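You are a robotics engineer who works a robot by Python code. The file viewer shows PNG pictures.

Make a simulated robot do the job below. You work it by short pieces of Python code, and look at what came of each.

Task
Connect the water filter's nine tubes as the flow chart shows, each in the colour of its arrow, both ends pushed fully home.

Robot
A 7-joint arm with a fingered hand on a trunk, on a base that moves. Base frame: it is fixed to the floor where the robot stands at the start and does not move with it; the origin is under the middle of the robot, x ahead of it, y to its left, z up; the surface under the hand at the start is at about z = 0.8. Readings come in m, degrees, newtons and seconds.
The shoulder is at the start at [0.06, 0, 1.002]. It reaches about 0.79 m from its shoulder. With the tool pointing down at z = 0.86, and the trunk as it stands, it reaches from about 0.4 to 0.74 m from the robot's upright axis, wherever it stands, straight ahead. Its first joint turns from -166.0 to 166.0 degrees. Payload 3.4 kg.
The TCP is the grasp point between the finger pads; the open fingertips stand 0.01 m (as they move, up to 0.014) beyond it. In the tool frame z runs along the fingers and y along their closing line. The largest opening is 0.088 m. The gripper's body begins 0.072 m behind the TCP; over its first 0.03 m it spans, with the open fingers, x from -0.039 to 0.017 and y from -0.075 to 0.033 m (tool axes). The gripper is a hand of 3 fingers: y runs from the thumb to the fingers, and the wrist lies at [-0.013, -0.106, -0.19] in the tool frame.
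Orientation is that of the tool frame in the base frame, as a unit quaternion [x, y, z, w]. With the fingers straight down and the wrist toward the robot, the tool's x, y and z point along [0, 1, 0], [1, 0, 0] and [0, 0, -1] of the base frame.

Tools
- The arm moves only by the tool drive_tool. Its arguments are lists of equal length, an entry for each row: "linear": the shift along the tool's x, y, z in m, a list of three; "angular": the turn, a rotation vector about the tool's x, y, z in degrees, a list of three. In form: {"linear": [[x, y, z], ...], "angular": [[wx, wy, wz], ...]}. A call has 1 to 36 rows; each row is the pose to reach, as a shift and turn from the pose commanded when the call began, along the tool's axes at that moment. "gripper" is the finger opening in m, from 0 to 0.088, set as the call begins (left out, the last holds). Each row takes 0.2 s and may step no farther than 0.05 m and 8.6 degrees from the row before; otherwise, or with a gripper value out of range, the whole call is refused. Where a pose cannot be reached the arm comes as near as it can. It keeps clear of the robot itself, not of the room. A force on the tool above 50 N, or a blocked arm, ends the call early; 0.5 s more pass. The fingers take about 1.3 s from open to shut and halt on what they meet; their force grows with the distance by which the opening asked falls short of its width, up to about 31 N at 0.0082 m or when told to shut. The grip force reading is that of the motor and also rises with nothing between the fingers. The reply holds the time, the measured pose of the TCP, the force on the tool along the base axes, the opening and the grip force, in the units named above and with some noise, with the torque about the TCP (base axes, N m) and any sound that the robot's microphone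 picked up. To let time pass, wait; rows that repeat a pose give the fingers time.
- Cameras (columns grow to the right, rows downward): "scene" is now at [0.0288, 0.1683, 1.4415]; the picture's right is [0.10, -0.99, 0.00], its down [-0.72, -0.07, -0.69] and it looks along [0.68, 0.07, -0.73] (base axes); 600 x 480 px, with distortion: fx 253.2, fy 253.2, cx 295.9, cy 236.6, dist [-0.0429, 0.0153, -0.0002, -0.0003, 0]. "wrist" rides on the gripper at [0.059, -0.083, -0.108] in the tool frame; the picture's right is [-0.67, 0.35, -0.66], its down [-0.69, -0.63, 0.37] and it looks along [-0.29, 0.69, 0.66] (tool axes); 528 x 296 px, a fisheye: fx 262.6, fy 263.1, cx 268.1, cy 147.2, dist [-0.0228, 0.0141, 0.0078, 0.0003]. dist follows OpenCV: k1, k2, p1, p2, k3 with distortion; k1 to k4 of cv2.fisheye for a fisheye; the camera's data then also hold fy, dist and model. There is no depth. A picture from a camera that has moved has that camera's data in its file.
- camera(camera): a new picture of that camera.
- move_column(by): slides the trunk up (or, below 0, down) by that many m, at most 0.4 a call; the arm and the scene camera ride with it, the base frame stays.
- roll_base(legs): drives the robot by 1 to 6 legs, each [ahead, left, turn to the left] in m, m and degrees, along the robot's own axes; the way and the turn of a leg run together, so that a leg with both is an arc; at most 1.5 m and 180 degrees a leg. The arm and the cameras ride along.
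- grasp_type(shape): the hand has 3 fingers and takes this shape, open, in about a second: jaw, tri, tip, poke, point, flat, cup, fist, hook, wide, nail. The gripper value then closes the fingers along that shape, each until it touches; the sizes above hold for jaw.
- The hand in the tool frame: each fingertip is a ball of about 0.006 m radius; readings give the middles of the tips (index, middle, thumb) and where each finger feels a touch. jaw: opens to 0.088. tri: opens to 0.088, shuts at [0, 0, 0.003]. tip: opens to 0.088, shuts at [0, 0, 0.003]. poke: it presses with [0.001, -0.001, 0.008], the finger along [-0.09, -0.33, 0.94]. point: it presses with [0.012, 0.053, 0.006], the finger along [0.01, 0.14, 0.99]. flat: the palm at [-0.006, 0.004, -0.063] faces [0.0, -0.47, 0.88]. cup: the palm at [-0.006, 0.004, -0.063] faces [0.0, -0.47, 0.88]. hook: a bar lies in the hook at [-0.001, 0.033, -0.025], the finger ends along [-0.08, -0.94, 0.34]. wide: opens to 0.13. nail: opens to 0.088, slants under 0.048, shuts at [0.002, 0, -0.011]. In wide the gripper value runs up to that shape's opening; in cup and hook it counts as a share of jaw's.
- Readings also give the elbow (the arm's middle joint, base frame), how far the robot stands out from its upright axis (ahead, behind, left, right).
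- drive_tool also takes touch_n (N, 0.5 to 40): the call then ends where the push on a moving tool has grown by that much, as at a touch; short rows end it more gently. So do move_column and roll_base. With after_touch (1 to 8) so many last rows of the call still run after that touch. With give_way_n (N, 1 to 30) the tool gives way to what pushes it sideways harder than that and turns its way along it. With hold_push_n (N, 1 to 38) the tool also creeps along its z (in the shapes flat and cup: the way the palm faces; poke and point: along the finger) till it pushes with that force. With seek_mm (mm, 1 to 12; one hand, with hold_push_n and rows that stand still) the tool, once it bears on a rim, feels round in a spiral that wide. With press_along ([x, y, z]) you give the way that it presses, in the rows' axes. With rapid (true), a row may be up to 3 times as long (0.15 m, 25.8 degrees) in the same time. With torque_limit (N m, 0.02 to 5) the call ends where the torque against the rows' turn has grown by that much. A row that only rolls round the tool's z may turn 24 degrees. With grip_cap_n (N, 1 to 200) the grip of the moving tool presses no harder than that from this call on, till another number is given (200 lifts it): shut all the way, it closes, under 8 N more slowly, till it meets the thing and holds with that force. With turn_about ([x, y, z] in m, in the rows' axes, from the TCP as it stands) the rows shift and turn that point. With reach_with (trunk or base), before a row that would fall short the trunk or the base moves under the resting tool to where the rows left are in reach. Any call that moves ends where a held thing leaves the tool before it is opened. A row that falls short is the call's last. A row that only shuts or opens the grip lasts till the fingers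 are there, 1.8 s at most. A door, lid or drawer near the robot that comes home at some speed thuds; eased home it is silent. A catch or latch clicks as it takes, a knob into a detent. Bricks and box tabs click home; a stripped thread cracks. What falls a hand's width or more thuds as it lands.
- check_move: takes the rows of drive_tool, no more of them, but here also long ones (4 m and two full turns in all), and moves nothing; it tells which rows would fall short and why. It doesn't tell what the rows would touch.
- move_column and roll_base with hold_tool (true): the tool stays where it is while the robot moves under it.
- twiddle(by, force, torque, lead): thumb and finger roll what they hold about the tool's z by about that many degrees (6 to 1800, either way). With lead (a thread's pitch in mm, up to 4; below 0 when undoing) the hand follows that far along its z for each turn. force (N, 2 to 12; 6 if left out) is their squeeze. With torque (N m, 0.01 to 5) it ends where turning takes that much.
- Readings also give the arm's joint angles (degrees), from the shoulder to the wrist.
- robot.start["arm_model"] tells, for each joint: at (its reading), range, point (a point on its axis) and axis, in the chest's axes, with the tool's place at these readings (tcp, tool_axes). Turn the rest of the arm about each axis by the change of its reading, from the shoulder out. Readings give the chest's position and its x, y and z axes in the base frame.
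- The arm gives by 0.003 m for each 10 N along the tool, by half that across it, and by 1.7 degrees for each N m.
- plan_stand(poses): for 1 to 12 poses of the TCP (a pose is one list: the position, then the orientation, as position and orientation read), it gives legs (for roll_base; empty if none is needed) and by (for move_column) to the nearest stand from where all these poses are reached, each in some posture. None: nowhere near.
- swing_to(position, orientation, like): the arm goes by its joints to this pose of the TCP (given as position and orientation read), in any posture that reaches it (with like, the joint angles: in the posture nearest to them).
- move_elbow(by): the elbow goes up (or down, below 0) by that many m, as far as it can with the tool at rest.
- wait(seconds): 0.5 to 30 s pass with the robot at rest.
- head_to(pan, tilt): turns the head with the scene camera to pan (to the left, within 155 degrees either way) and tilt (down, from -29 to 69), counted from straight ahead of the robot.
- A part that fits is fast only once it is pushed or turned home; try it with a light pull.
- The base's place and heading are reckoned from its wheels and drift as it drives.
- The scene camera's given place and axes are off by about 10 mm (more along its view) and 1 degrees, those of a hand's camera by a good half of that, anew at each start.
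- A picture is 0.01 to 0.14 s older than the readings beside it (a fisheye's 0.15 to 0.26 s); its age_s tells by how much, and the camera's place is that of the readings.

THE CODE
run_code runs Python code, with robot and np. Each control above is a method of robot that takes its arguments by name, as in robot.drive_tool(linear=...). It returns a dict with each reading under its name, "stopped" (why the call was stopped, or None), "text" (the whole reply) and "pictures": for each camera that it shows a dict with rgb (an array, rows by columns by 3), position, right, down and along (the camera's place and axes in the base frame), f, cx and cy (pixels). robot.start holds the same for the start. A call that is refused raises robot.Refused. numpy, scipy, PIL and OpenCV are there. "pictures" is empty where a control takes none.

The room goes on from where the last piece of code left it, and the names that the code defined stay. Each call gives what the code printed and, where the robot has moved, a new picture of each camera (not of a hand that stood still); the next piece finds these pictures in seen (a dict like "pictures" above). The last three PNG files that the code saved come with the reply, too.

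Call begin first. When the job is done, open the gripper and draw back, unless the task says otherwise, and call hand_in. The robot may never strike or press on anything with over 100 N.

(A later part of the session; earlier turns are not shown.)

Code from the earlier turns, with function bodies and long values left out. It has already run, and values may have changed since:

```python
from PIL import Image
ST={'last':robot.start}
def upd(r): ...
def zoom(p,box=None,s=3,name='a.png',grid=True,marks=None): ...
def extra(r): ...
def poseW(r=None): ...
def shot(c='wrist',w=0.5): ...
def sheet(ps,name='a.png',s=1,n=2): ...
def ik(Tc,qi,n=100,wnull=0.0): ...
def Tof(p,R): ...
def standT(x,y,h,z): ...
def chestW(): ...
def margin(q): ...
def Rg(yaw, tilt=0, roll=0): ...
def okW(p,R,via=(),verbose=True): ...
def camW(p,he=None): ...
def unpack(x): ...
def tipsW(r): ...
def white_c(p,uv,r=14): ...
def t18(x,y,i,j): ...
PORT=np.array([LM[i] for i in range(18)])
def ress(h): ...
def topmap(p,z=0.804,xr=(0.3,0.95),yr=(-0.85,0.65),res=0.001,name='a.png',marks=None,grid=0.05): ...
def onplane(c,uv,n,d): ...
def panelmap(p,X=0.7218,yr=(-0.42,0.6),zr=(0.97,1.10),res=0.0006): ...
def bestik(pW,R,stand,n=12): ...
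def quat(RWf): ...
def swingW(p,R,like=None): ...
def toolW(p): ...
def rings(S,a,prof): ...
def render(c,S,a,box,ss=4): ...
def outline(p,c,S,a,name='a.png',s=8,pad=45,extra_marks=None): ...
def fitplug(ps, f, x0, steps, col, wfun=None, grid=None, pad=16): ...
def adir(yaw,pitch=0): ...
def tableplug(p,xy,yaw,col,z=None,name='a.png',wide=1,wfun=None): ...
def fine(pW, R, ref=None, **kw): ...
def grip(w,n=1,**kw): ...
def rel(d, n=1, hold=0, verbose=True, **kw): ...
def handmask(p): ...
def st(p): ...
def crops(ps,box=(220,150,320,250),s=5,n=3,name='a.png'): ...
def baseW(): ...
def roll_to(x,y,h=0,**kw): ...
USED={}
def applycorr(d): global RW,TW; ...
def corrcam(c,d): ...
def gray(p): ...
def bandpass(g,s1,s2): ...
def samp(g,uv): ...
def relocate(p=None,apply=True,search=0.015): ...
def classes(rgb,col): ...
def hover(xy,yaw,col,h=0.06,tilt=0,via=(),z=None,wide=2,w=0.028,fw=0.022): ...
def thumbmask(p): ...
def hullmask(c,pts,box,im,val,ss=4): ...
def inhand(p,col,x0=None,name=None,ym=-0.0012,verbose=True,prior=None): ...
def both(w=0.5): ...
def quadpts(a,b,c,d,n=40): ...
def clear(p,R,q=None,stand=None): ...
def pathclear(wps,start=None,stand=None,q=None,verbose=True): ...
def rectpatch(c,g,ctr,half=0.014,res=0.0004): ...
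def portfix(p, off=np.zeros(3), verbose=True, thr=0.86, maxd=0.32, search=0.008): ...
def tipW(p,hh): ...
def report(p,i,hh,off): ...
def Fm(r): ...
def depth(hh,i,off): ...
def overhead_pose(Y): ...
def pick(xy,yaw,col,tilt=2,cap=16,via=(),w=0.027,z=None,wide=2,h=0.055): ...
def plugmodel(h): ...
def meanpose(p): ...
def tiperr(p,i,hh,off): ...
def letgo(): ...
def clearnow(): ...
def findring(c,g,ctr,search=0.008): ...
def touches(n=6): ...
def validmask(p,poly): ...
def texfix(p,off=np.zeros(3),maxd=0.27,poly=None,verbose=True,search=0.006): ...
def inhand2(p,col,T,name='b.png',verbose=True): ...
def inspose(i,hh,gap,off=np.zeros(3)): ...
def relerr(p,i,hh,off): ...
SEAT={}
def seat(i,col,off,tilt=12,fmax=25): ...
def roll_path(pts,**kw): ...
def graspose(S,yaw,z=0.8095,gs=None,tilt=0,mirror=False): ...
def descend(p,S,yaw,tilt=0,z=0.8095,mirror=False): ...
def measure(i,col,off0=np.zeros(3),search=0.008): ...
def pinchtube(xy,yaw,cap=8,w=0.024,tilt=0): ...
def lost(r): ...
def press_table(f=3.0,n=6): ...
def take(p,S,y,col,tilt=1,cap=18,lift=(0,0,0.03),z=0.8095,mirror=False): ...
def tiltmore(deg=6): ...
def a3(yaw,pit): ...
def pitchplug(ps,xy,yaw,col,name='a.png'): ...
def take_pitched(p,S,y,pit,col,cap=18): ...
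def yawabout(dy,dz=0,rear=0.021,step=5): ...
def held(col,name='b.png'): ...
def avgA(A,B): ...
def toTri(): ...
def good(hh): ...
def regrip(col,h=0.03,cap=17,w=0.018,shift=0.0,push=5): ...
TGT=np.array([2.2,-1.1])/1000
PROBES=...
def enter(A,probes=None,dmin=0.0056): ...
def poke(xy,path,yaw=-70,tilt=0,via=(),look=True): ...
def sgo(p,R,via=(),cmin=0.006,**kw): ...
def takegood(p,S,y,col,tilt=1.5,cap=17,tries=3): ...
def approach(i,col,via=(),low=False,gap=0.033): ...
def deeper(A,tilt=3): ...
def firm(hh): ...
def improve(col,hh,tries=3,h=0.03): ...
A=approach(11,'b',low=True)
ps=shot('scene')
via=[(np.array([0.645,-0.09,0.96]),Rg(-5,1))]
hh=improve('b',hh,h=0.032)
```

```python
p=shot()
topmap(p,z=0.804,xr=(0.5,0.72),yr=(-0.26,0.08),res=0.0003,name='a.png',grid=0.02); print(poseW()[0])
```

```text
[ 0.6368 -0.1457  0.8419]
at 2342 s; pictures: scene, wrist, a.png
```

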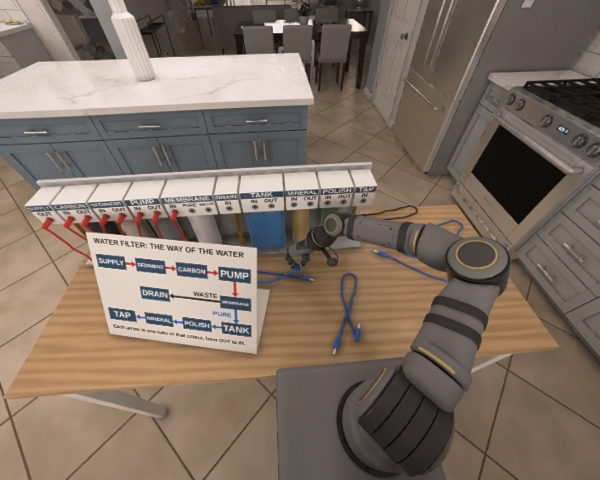

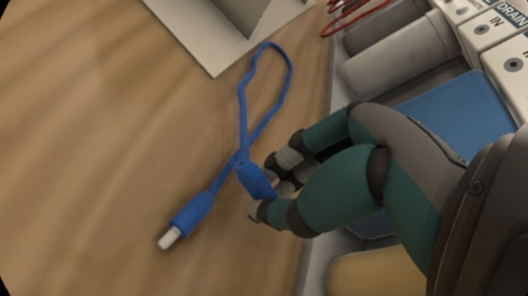

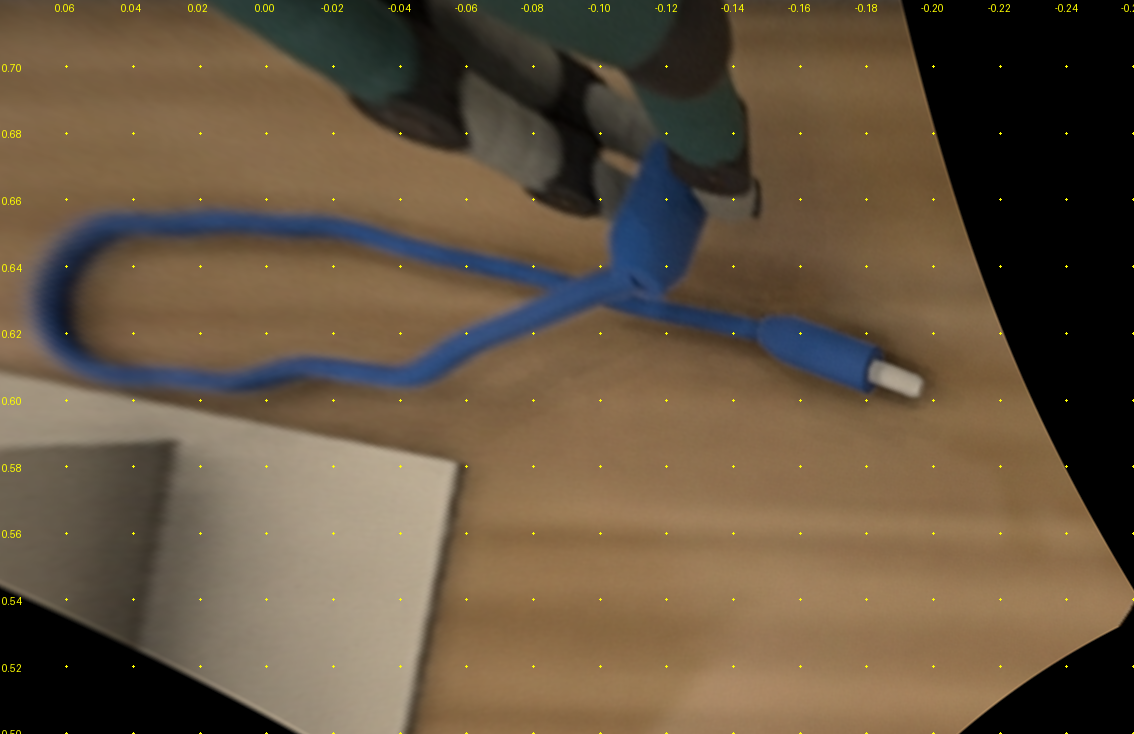

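```python
sgo(np.array([0.56,-0.155,0.84]),Rg(-8,1.5),step=0.01,hold=1)
print(clear(*poseW()))
hh=regrip('b',h=0.03,cap=17,shift=0.003)
p=shot()
topmap(p,z=0.804,xr=(0.48,0.70),yr=(-0.26,0.08),res=0.0003,name='a.png',grid=0.02); print(poseW()[0])
```

```text
t=2343.8 p=[0.5898 0.0732 0.8384] F=[0.6, 0.3, 0.5] w=0.0044 ff=16.8 q=[61.0, 65.8, 69.3, 120.4, -44.2, 31.6, -54.9] stopped=None err mm [ 0.7  1.1 -1.6] deg 0.3 ['touch: [[0.0043, 0.0054, 0.0035], [-0.0081, 0.0057, 0.0035], [-0.0018, -0.0066, 0.0021]]', "joints allow a turn about the tool's z of: [360.0, -160.0]"]
{'chart': (np.float64(0.11325439679228634), 'finger'), 'filter': (np.float64(0.11603592432359006), 'wrist'), 'table': (np.float64(0.043738443525922495), 'thumb')}
  on table z 0.8103 Fz 3.6 [[0.0113, 0.0146, 0.0101], None, [0.0032, -0.0195, 0.0108]]
  closed w 0.0093 [[0.0068, 0.0078, 0.0032], [-0.0075, 0.008, 0.003], [0.0004, -0.0135, 0.0025]]
  t=2356.0 w=0.0087 ff=16.8 ti
  in hand: shoulder -11.6 z 3.1 pitch 2.5 kink 77 | touch y -2.5 z 2.8 yaw -5.0 pitch -1.3 tip [-27.5  -0.1   3.5] loss 15
[ 0.5575 -0.1553  0.838 ]
at 2357 s; pictures: scene, wrist, b.png, a.png
```

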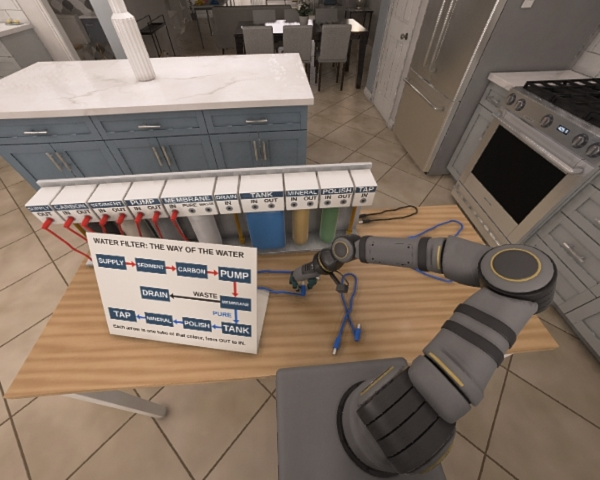

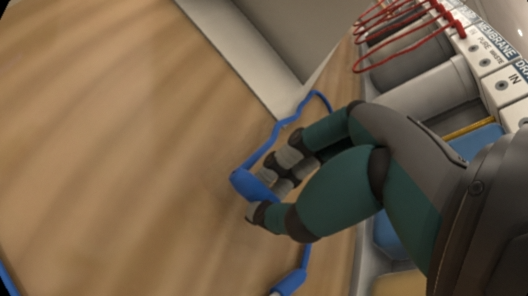

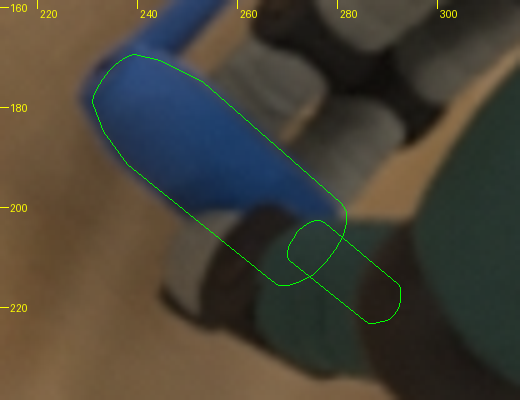

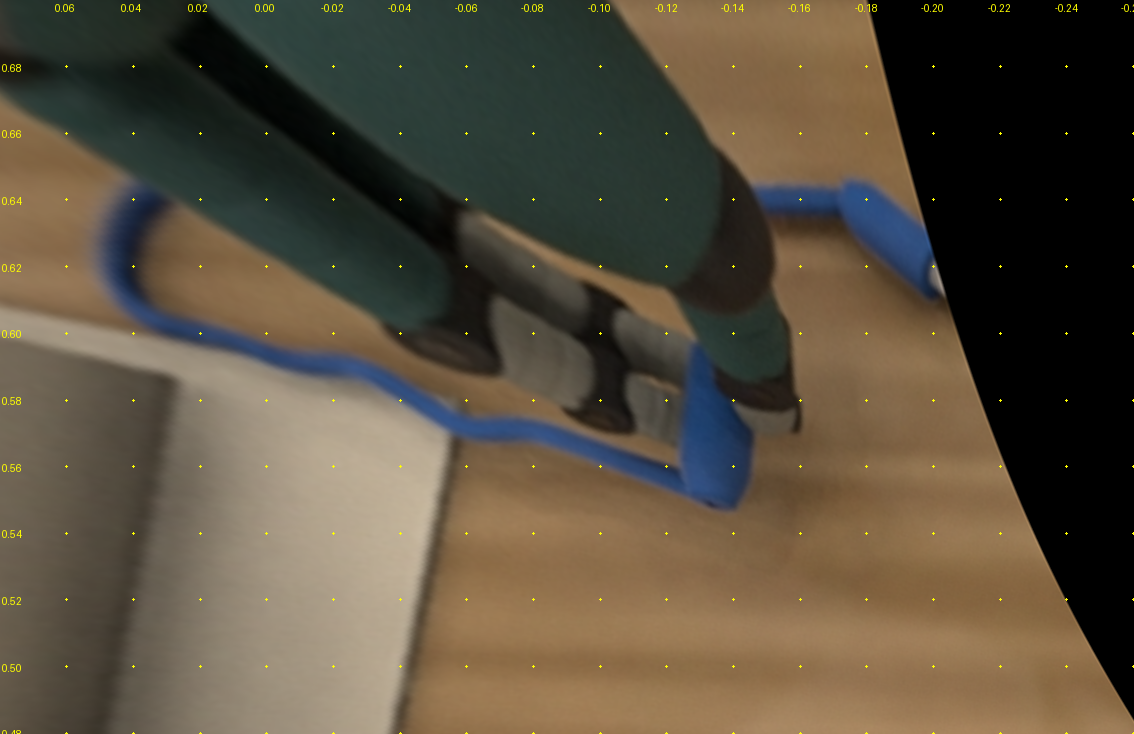

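```python
via=[(np.array([0.60,-0.13,0.92]),Rg(-4,1)),(np.array([0.64,-0.07,1.0]),Rg(0,0))]
A=approach(11,'b',via=via,low=True)
print(A['off'],A['hh'],ST['last']['width'])
```

```text
clear {'chart': (np.float64(0.068), 'finger', [0.62, -0.09, 0.97]), 'filter': (np.float64(0.043), 'palm', [0.66, -0.03, 1.03]), 'table': (np.float64(0.064), 'thumb', [0.57, -0.15, 0.86])} ik err 0.000 margin 28 [ 28.  61.  82.  75. -32.  65. -52.]
  texfix mm [ 2.  -0.6 -0.9] n 2407 rms 0.36
  in hand: shoulder -11.2 z 3.0 pitch -1.7 kink -92 | touch y -2.5 z 2.1 yaw -3.2 pitch 5.2 tip [-27.2  -1.    2.2] loss 25
[ 0.002  -0.0006 -0.0009] {'S': array([-0.0112, -0.0018,  0.0023]), 'a': array([-0.9984,  0.0554, -0.0067]), 'x': array([ -0.0112,   0.003 ,  -1.6719, -91.8385]), 'loss': np.float64(25.231443405151367)} 0.0099
at 2363 s; pictures: scene, wrist, b.png, a.png
```

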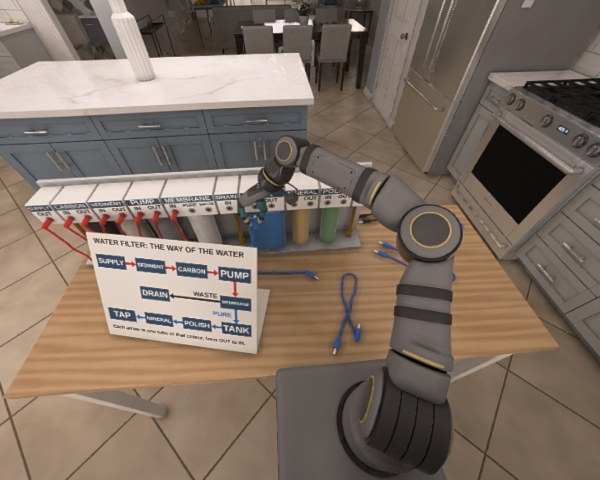

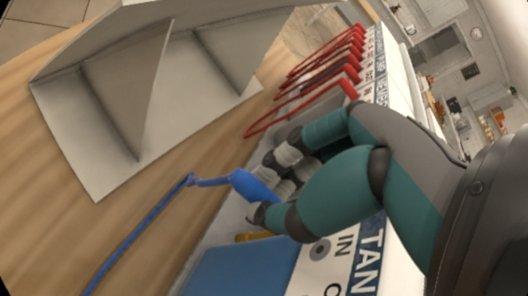

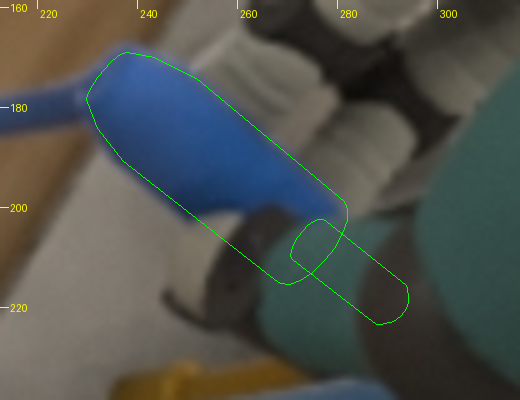

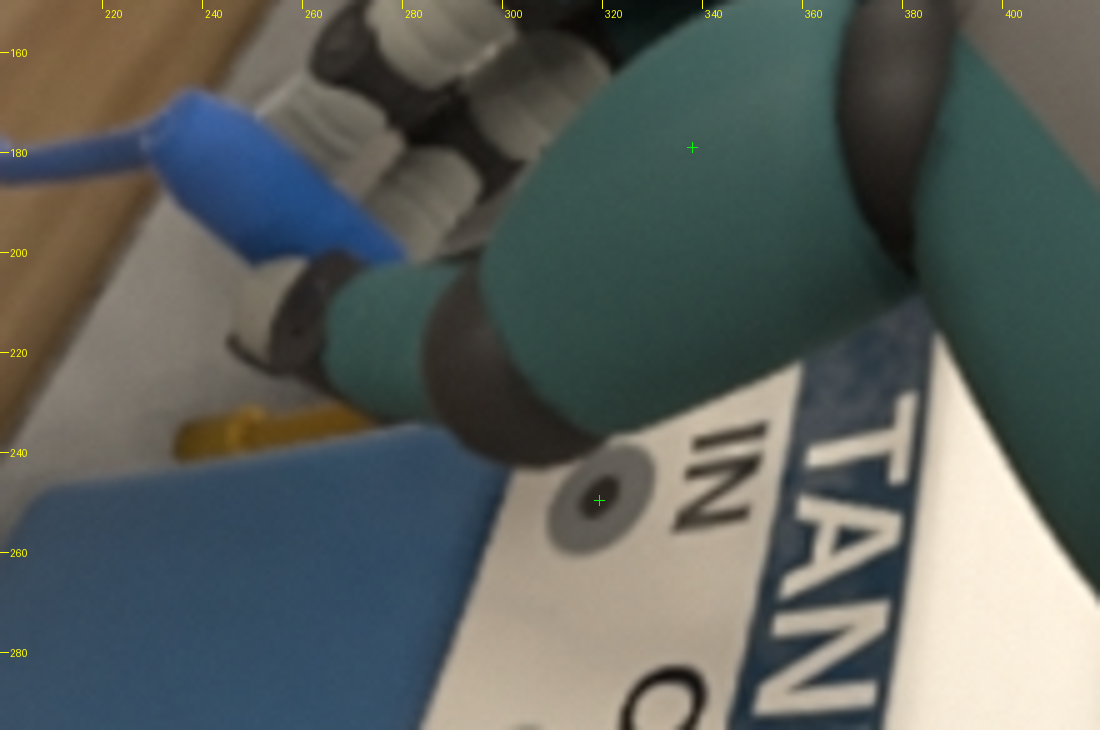

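```python
print(PROBES,TGT)
ok=enter(A,probes=PROBES[:5]); print(ok)
```

```text
[array([0., 0.]), array([ 0.   , -0.002]), array([0.   , 0.002]), array([-0.002 ,  0.0003]), array([ 0.002 , -0.0003]), array([-0.0018, -0.0022]), array([0.0018, 0.0022]), array([-0.0018,  0.0026]), array([ 0.0018, -0.0026])] [ 0.0022 -0.0011]
  at gap [[-4.5, 0.9, -1.2], [-4.5, 0.9, -1.1]]
  probe [0. 0.] tip-port [ 2.   2.7 -0.5] [-1.1  0.1  0.1] touch w 0.0095
  probe [ 0. -2.] tip-port [ 2.9  2.6 -3.4] [-0.8  0.1 -0.1] touch w 0.0094
  probe [0. 2.] tip-port [6.4 2.4 1.8] [-1.8 -0.9 -0.2] None w 0.0094
    6.8 [-2.3 -0.8 -1. ] ;    7.9 [-4.3 -0.7 -0.1] ;    9.3 [-7.5 -0.3 -0.4] ;
  final tip-port [9.7 3.8 1.3] w 0.0089
True
at 2380 s; pictures: scene, wrist, c.png
```

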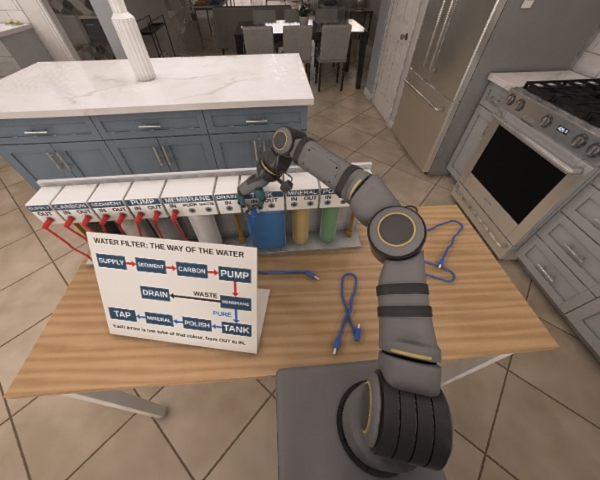

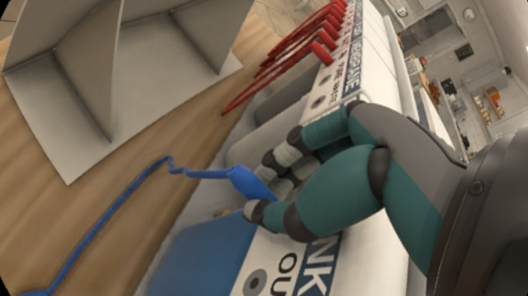

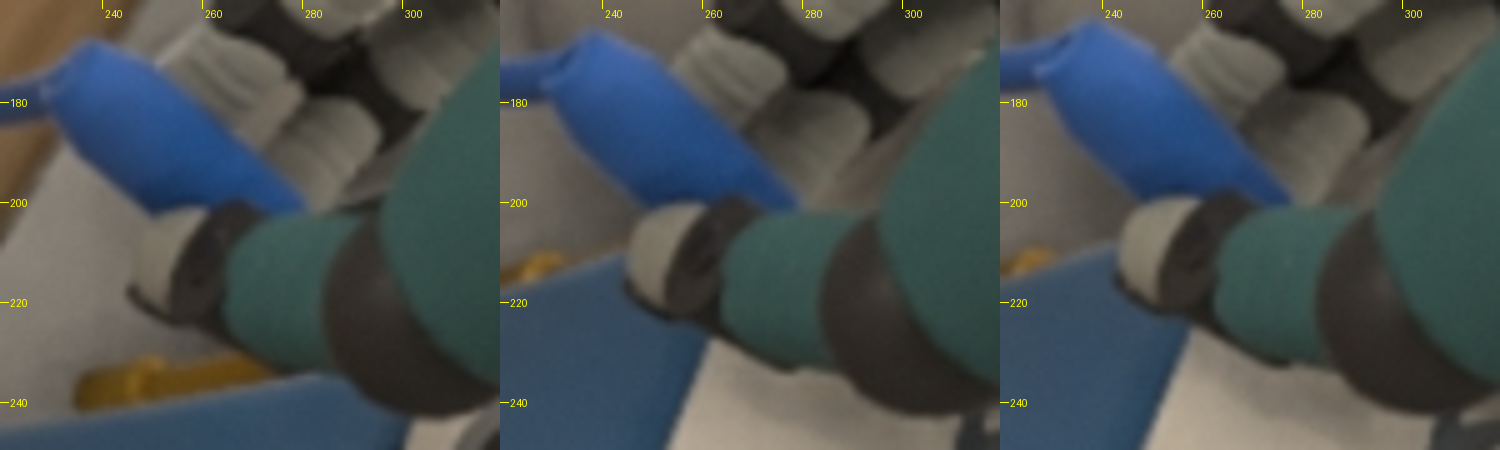

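```python
deeper(A,tilt=4)
print(depth(A['hh'],A['i'],A['off']))
p=shot(); crops([A['p'],p],box=(220,160,320,250),name='c.png',n=2)
```

```text
tilted F [-2.8  0.4 -1. ] w 0.0089 [10.9  2.6  2.2]
  [11.   1.5  3.7] [-3.9 -1.  -0.6] 0.0094
  [11.2  3.4  2.5] [-6.6 -1.8 -0.7] 0.0093
  [11.5  3.5  2.4] [-7.9 -2.4 -0.8] 0.0093
[11.5467  3.5352  2.3849]
at 2384 s; pictures: scene, wrist, c.png
```

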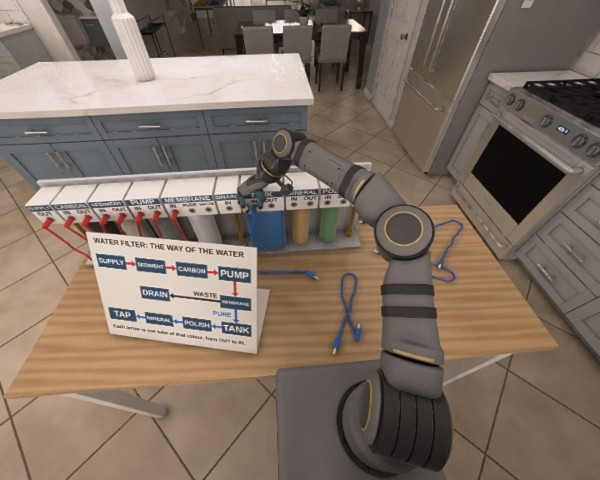

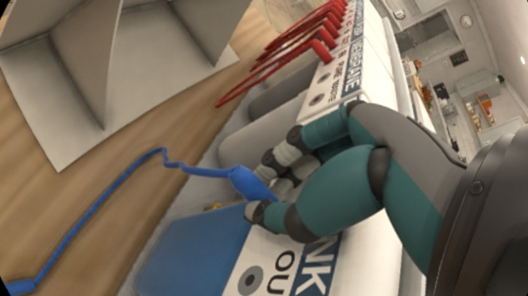

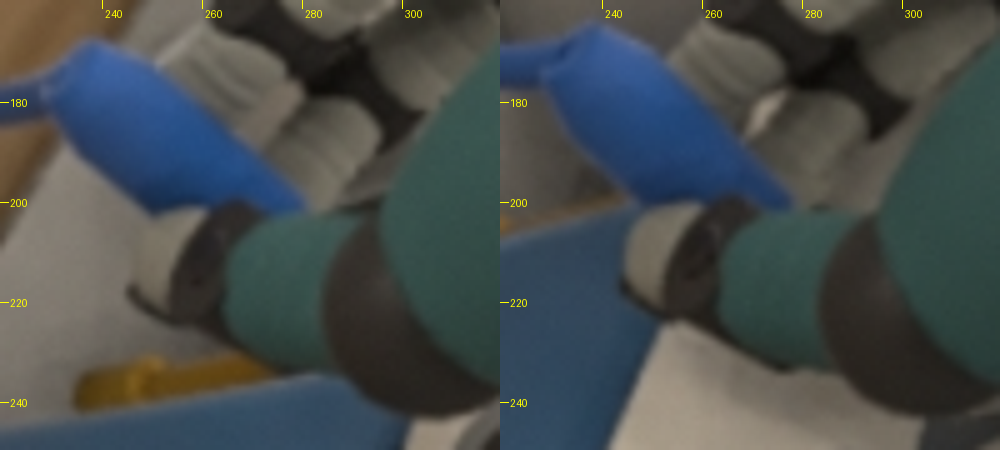

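```python
letgo()
p=shot(); zoom(p,(150,150,330,296),s=5,name='a.png')
```

```text
at 2389 s; pictures: scene, wrist, a.png
```

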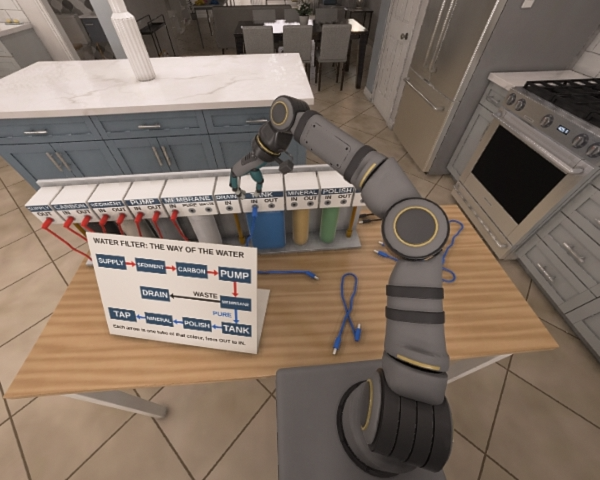

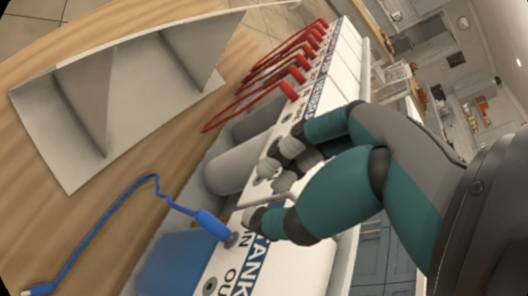

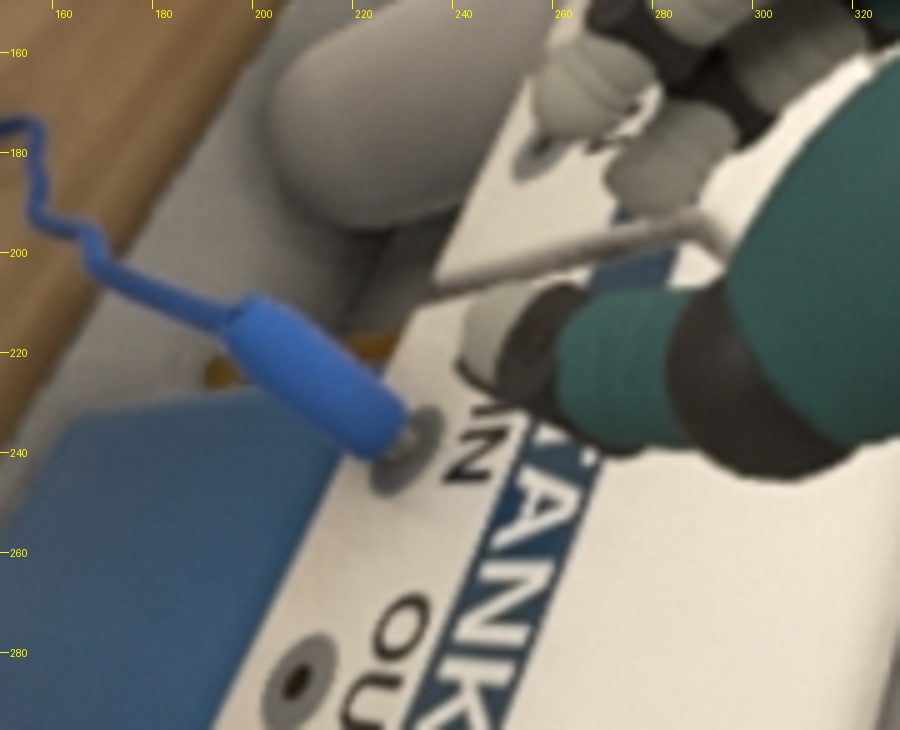

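```python
res=seat(11,'b',A['off']+[0.001,0,0],tilt=10); print(res); print(USED)
```

```text
tips [[0.0014, 0.004, 0.0042], [-0.0077, -0.0035, -0.0449], [-0.001, -0.0025, 0.0033]]
clear {'chart': (np.float64(0.084), 'camera', [0.67, -0.04, 1.02]), 'filter': (np.float64(0.016), 'tip', [0.69, -0.04, 1.02]), 'table': (np.float64(0.229), 'thumb', [0.67, -0.04, 1.02])} ik err 0.000 margin 53 [ 28.  59.  79.  76. -34.  57. -56.]
  texfix mm [ 0.9 -1.6  0.7] n 1818 rms 0.35
  to axis [ -4.2  -2.3 -17.3]
  contact at [-0.0475 -0.0015  0.0012] touch
2.9:3  4.3:4  5.7:5  6.2:5  7.3:6  9.6:4  11.3:3  13.9:3  15.1:3  15.1:3  15.0:3  15.3:4  16.5:5  19.1:4  19.2:4  21.1:4  22.5:5  
  F [-5.1 -5.9  2.7] no snap
False
{2: 'r', 5: 'r', 1: 'r', 4: 'r', 0: 'r', 3: 'r', 7: 'r', 6: 'r', 11: 'b'}
at 2432 s; pictures: scene, wrist, c.png
```

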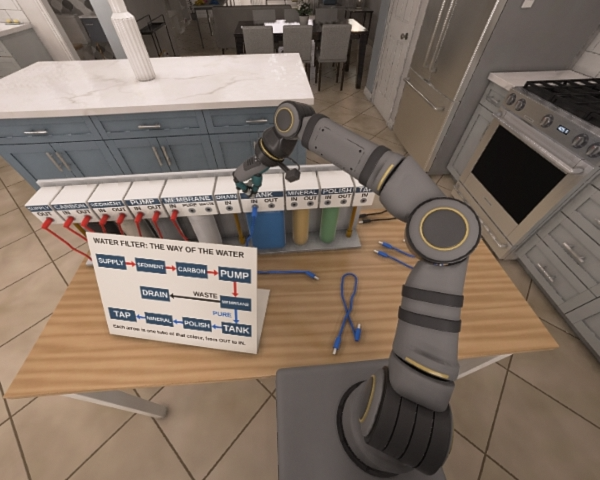

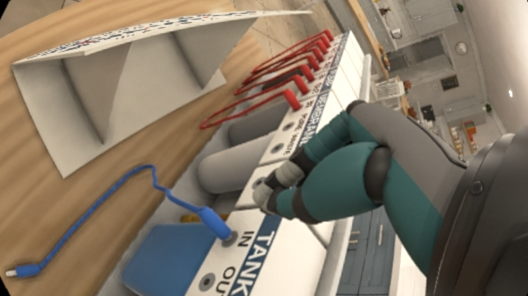

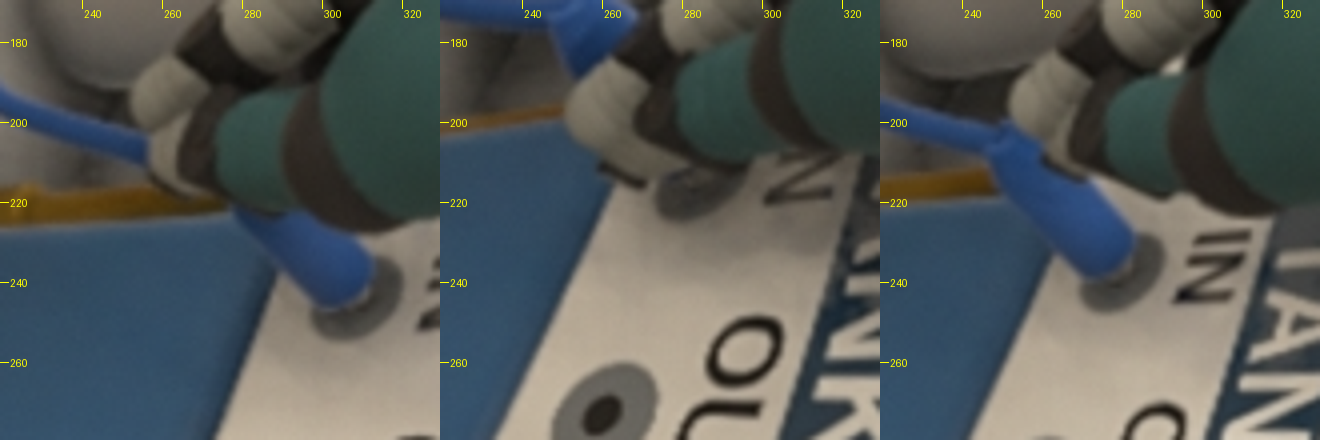

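```python
def plugfit(i,col,ps,off,name='a.png'):
    # plug standing in port i: gap (shoulder to face), yaw, pitch
    def f(x):
        a=a3(x[1],x[2]); return PORT[i]+off+[0.002,0,0]-a*(x[0]+0.002),a
    x,l=fitplug(ps,f,[0.006,0,3],[0.003,4,4],col,grid=[(-1,0,1),(-1,0,1),(-1,0,1)],wfun=handmask,pad=10)
    S,a=f(x); rear=S-0.033*a
    print('  gap %.1f yaw %.1f pitch %.1f'%(x[0]*1000,x[1],x[2]),'rear-port',((rear-PORT[i]-off)*1000).round(1),'loss %.0f'%l)
    ims=[]
    for p in ps:
        outline(p,camW(p),S,a,name='t.png',s=5,pad=25); ims.append(np.array(Image.open('t.png')))
    H=max(m.shape[0] for m in ims); Image.fromarray(np.hstack([np.pad(m,((0,H-m.shape[0]),(0,0),(0,0))) for m in ims])).save(name)
    return x,rear
print(poseW()[0])
i=11
sgo(PORT[i]+[-0.06,0.01,0.045],Rg(0,10),hold=1,step=0.02,verbose=False); p1=shot(); o1=texfix(p1,A['off'],search=0.004)
sgo(PORT[i]+[-0.05,0.075,0.06],Rg(0,5),hold=1,step=0.02,verbose=False); p2=shot(); o2=texfix(p2,A['off'],search=0.004)
zoom(p1,name='b.png',s=2); zoom(p2,name='c.png',s=2)
x,rear=plugfit(i,'b',[p1],o1)
```

```text
[ 0.6727 -0.036   1.1022]
  texfix mm [ 0.9 -1.1  0.2] n 1619 rms 0.27
  texfix mm [ 1.  -0.3  0.2] n 2384 rms 0.19
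  gap 0.4 yaw -21.8 pitch 27.2 rear-port [-27.2  11.7 -16.2] loss 3183
at 2442 s; pictures: scene, wrist, c.png, t.png, a.png
```

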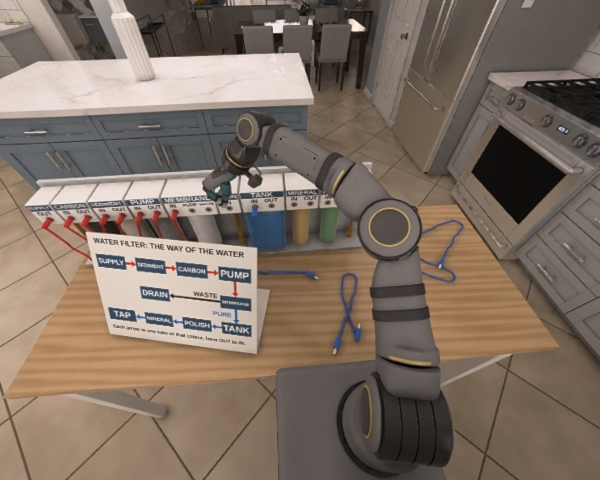

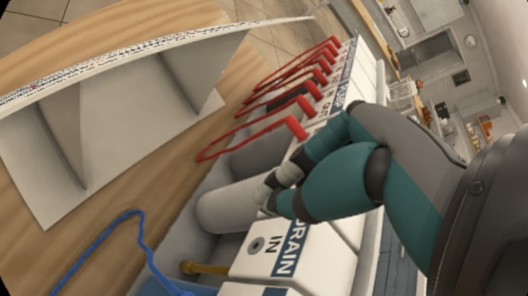

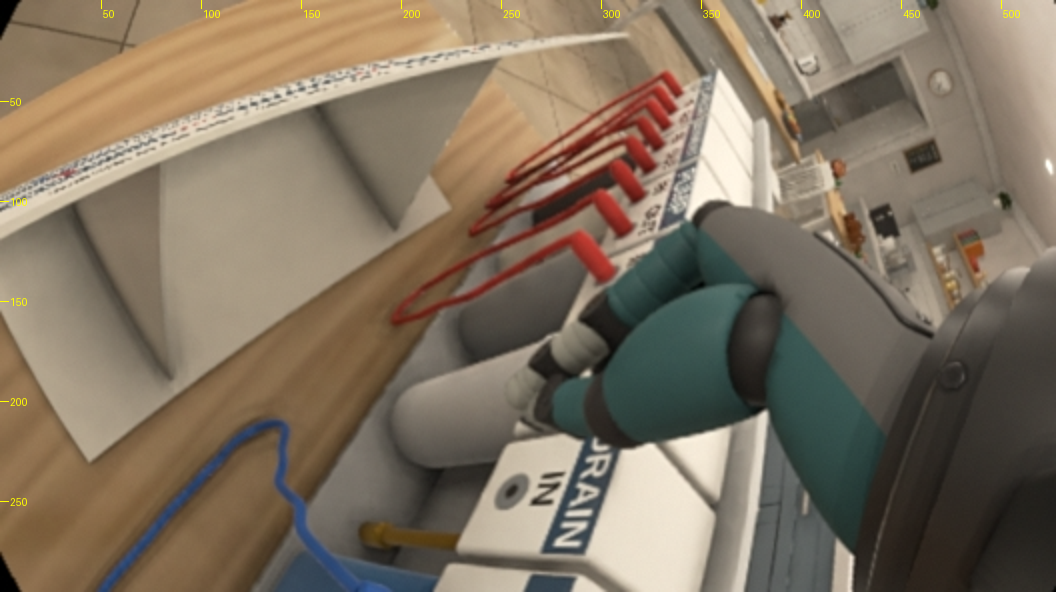

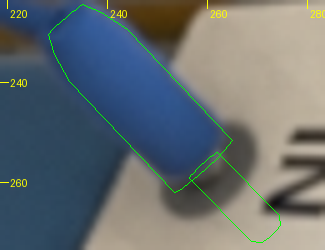

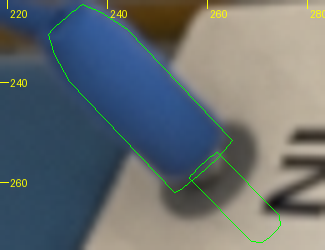

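```python
def seat2(i,col,off,tilt=10,fmax=25,dy=0.0,dz=0.0,tries=3):
    USED[i]=col; R=Rg(0,tilt); tgt=PORT[i]+off+[-0.055,0,0.002]
    sgo(tgt+[0.005,0,0.075],R,verbose=False)
    upd(robot.grasp_type(shape='tip'))
    upd(robot.drive_tool(linear=[[0,0,0]]*2,angular=[[0,0,0]]*2,gripper=0.01,grip_cap_n=12))
    r=upd(robot.drive_tool(linear=[[0,0,0]]*2,angular=[[0,0,0]]*2,gripper=0.0,grip_cap_n=12))
    ft=np.array([upd(robot.drive_tool(linear=[[0,0,0]],angular=[[0,0,0]]))['fingertips'] for k in range(3)]).mean(0); mid=(ft[0]+ft[2])/2
    print('  tips',(ft[[0,2]]*1000).round(1).tolist())
    sgo(tgt+[-0.003,0,0.018],R,step=0.02,hold=1,verbose=False)
    ps=[]; snap=False
    for t in range(tries):
        p=shot(w=0.6); o=texfix(p,off,search=0.004); o=off if o is None else (o*0.5+off*0.5)
        pt=0.6*toolW(p)[0]+0.4*poseW()[0]
        e=PORT[i]+o+[-0.058,dy-(mid[1]-0.001),0.002+dz]-pt; print('  to axis',(e*1000).round(1))
        rel(e,4,hold=1,verbose=False,touch_n=3)
        r=rel([0.018,0,0],10,touch_n=2.5,verbose=False); x0=poseW()[0][0]
        print('  contact at',((poseW()[0]-PORT[i]-off)*1000).round(1),r['stopped'] and 'touch'); ps=[shot()]
        Fs=[]; slip=False
        for k in range(26):
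            r=rel([0.0014 if (not Fs or -Fs[-1][0]<8) else 0.001,0,0],1,hold=2,verbose=False); F=Fm(r); Fs.append(F)
            hd=[l for l in extra(r) if l.startswith(('heard','stop'))]; snap|=any('snap' in l for l in hd); d=poseW()[0][0]-x0
            print('%.1f:%.0f/%.0f/%.0f'%(d*1000,-F[0],F[1],F[2]),hd or '',end=' ')
            if -F[0]>fmax: break
            if not snap and ((abs(F[1])>3 and abs(F[1])>-0.45*F[0]) or (abs(F[2])>3.5 and abs(F[2])>-0.6*F[0]) or (d>0.011 and -F[0]<8)): slip=True; break
            if d>0.018: break
        print('\n  F',F.round(1),'SNAP' if snap else 'no snap'); ps.append(shot())
        rel([-0.056-(poseW()[0]-PORT[i]-off)[0],0,0],5,verbose=False); rel([0,0,0.018],2,hold=1,verbose=False)
        if snap or not slip: break
        Fa=np.mean(Fs[-2:],0)
        if abs(Fa[1])>1: dy-=np.sign(Fa[1])*0.0018
        if abs(Fa[2])>2: dz-=np.sign(Fa[2])*0.0012
        print('  retry dy %.1f dz %.1f'%(dy*1000,dz*1000))
    ps.append(shot()); crops(ps,box=(220,170,330,280),s=4,name='c.png'); rel([0,0,0.055],2,verbose=False); SEAT[i]=snap
    return snap
res=seat2(11,'b',np.array([0.0015,-0.0005,-0.0003]),dy=0.001)
```

```text
tips [[2.4, -0.9, 2.4], [-5.3, -2.2, 1.5]]
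  texfix mm [ 1.1 -1.  -0.6] n 1817 rms 0.33
  to axis [  1.2   1.7 -18.1]
  contact at [-52.    3.2   2.1] touch
0.2:2/-0/-0  0.5:5/-0/-0  0.5:7/-1/-0  0.6:10/-1/-1  1.3:11/-1/-1  1.7:12/-1/-0  2.5:14/-2/-0  3.1:16/-3/-1  7.5:12/-1/-1 ['heard: snap'] 7.7:12/-1/-0  5.8:14/-1/-0  6.3:15/-1/-0  6.4:17/-1/1  6.7:20/-3/1  6.9:23/-3/0  6.1:24/-5/1  6.4:27/-3/1  
  F [-27.2  -3.5   0.9] SNAP
at 2490 s; pictures: scene, wrist, c.png
```

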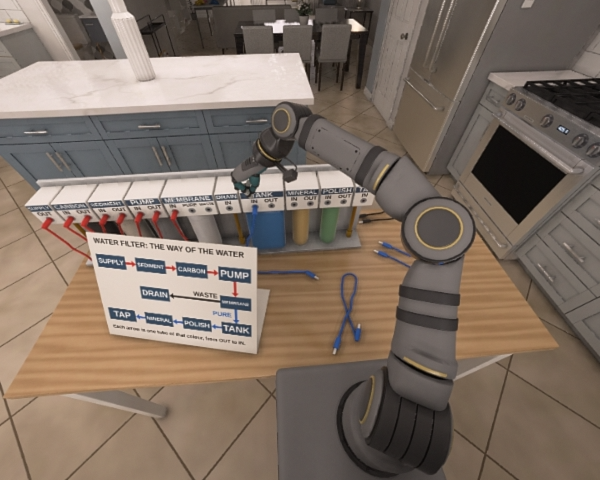

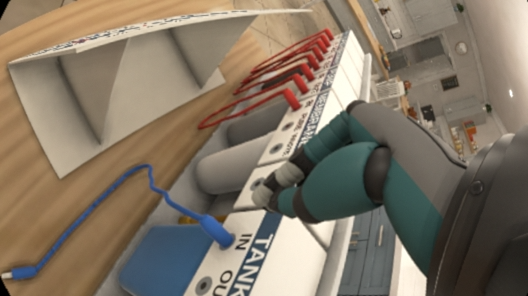

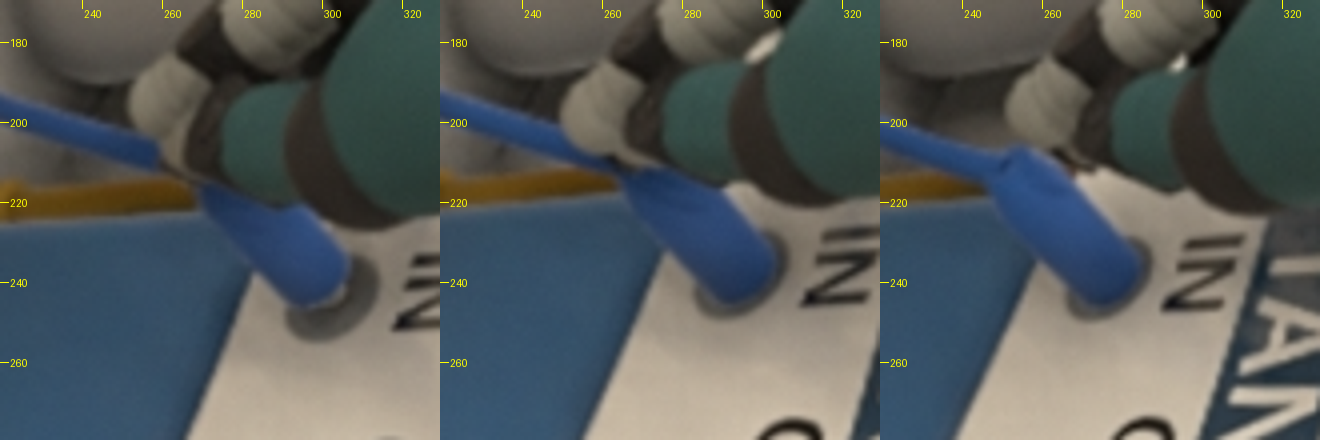

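```python
toTri()
sgo(np.array([0.61,-0.19,0.92]),Rg(-20,0),via=[(np.array([0.62,-0.17,1.12]),Rg(0,0))],hold=1)
p=shot()
topmap(p,z=0.804,xr=(0.52,0.72),yr=(-0.30,0.0),res=0.0003,name='a.png',grid=0.02)
```

```text
t=2499.5 p=[0.6486 0.0578 0.9172] F=[0.4, -0.4, -0.2] w=0.0243 ff=0.1 q=[65.3, 57.1, 76.8, 111.9, -30.1, 39.9, -53.3] stopped=None err mm [ 0.1 -0.2 -2.8] deg 0.6 ["joints allow a turn about the tool's z of: [50.0, -150.0]"]
at 2500 s; pictures: scene, wrist, a.png
```

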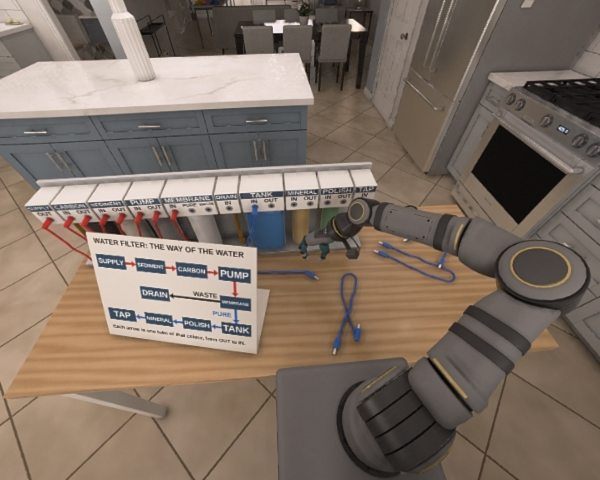

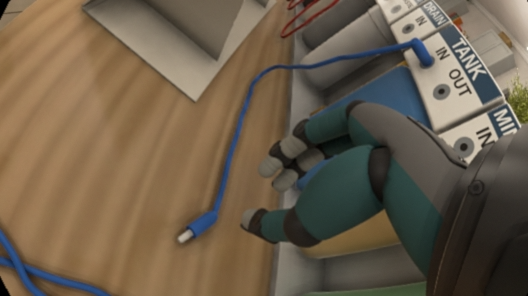

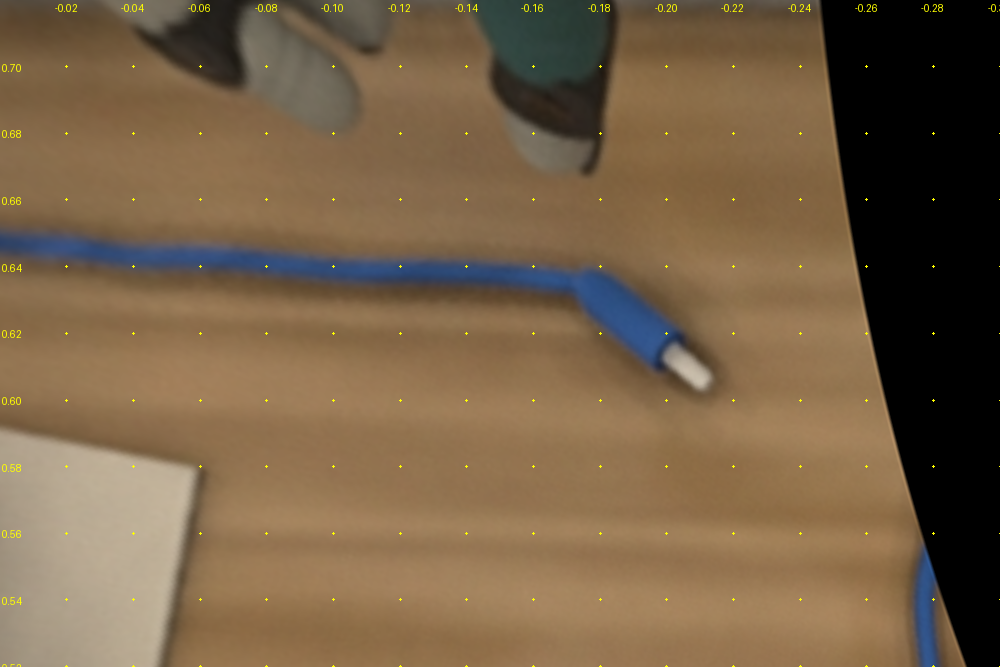

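```python
S,y=tableplug(p,(0.614,-0.20),-127,'b',wide=2,wfun=handmask)
gp,gR=graspose(S,y,tilt=1.5)
via=[(np.array([0.61,-0.22,0.90]),Rg(-70,0))]
pathclear(via+[(gp+[0,0,0.045]+adir(y)*0.022,gR),(gp,gR)]); print(okW(gp,gR,via))
```

```text
plug [ 0.6139 -0.2008  0.8063] yaw -129.4 loss 157.7
clear {'chart': (np.float64(0.025), 'forearm', [0.62, -0.19, 0.81]), 'filter': (np.float64(0.061), 'finger', [0.62, -0.19, 0.81]), 'table': (np.float64(0.015), 'thumb', [0.62, -0.19, 0.81])} ik err 0.000 margin 14 [-76.  63. -61. 118.  53.  18.  29.]
True
at 2500 s; pictures: scene, wrist, a.png
```

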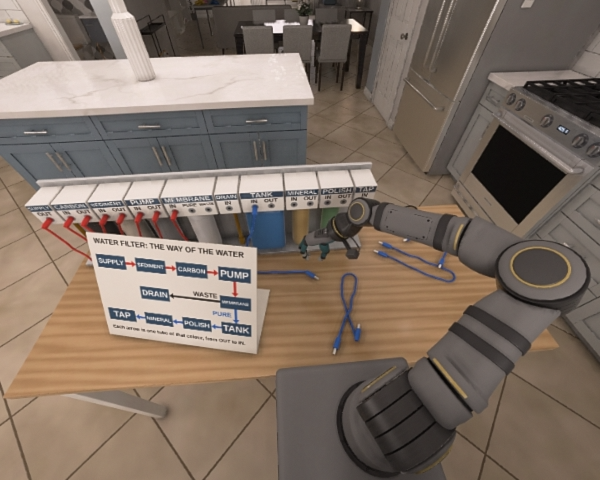

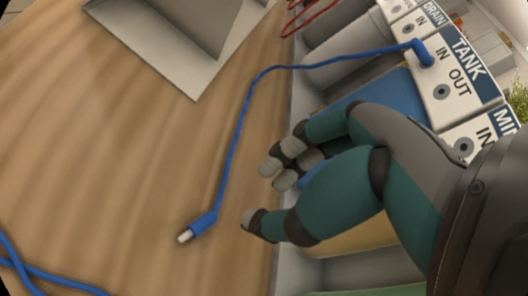

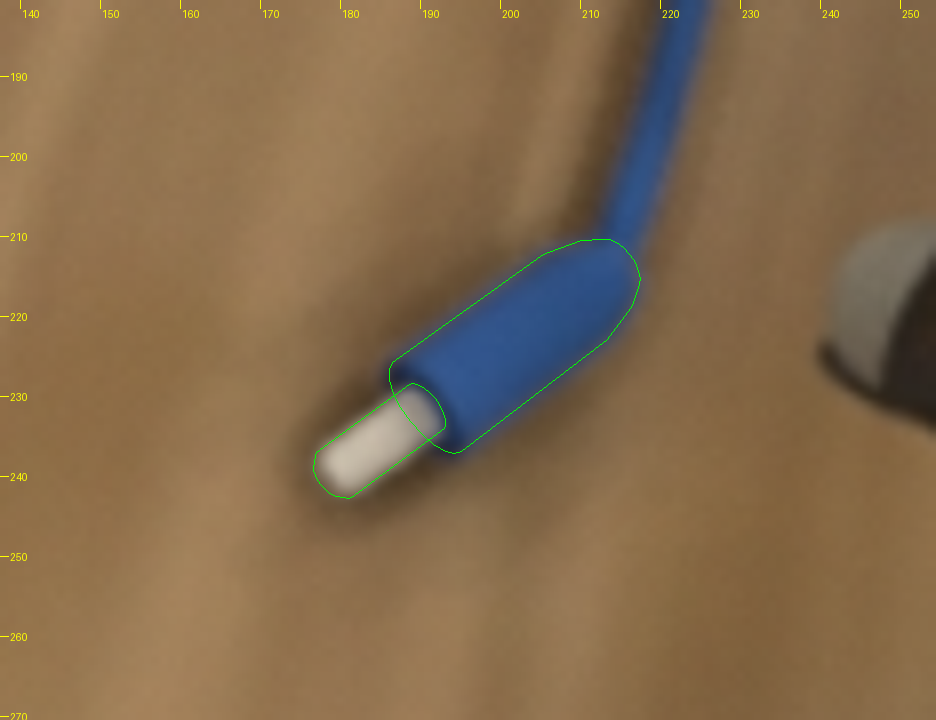

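```python
r=roll_to(0.08,-0.40,0,hold_tool=True)
print(ST['last']['joint angles'])
p=relocate()
pathclear(via+[(gp+[0,0,0.045]+adir(y)*0.022,gR),(gp,gR)]); print(okW(gp,gR,via))
```

```text
base [ 0.0779 -0.4    -0.1327] stopped None [] w 0.0243
[29.6, 59.3, 65.1, 88.0, -31.3, 38.0, -40.1]
relocate [ 0.0012  0.0008 -0.056 ] scores [0.24 0.57 0.95 0.98 0.97 0.96 0.91 0.93 0.92 0.92 0.91 0.  ]
base [ 0.0787 -0.3992 -0.1887]
clear {'chart': (np.float64(0.04), 'wrist', [0.62, -0.19, 0.81]), 'filter': (np.float64(0.061), 'finger', [0.62, -0.19, 0.81]), 'table': (np.float64(0.015), 'thumb', [0.62, -0.19, 0.81])} ik err 0.000 margin 40 [-55.  61. -30.  79. -17.  39.  92.]
True
at 2505 s; pictures: scene, wrist
```

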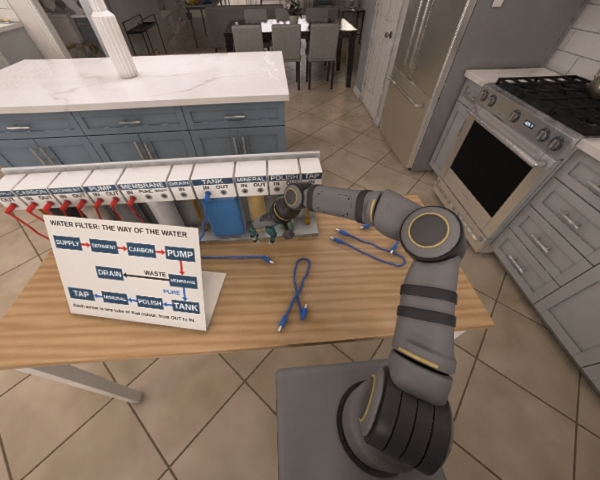

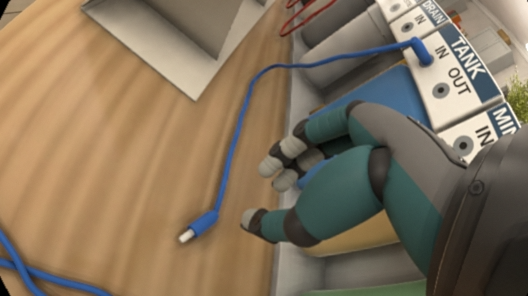

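```python
def realclear(): 
    q=np.array(ST['last']['joint angles']); c=clear(*poseW(),q); print('  q',q.round(0),{k:(round(float(v[0]),3),v[1]) for k,v in c.items()}); return c
sgo(np.array([0.61,-0.23,0.89]),Rg(-75,0),hold=1,verbose=False); realclear()
sgo(np.array([0.605,-0.225,0.87]),Rg(-110,1),hold=1,verbose=False); realclear()
p,S,y=hover(S[:2],y,'b',h=0.045,tilt=1.5,w=0.023); realclear()
```

```text
q [-18.  29.   2. 108. -28.   7.  31.] {'chart': (0.126, 'camera'), 'filter': (0.069, 'finger'), 'table': (0.097, 'thumb')}
  q [-58.  42. -36. 101. -19.  21.  71.] {'chart': (0.073, 'camera'), 'filter': (0.074, 'finger'), 'table': (0.076, 'thumb')}
t=2509.8 p=[0.6517 0.0383 0.8531] F=[0.1, -1.5, 0.1] w=0.0243 ff=0.0 q=[-59.9, 51.9, -36.2, 88.7, -13.7, 38.2, 86.4] stopped=None err mm [-0.3 -0.4 -1.4] deg 0.2 ["joints allow a turn about the tool's z of: [60.0, -170.0]"]
plug [ 0.6128 -0.1993  0.8063] yaw -129.0 loss 216.1
  q [-60.  52. -36.  89. -14.  38.  86.] {'chart': (0.051, 'wrist'), 'filter': (0.075, 'finger'), 'table': (0.059, 'thumb')}
at 2510 s; pictures: scene, wrist, a.png
```

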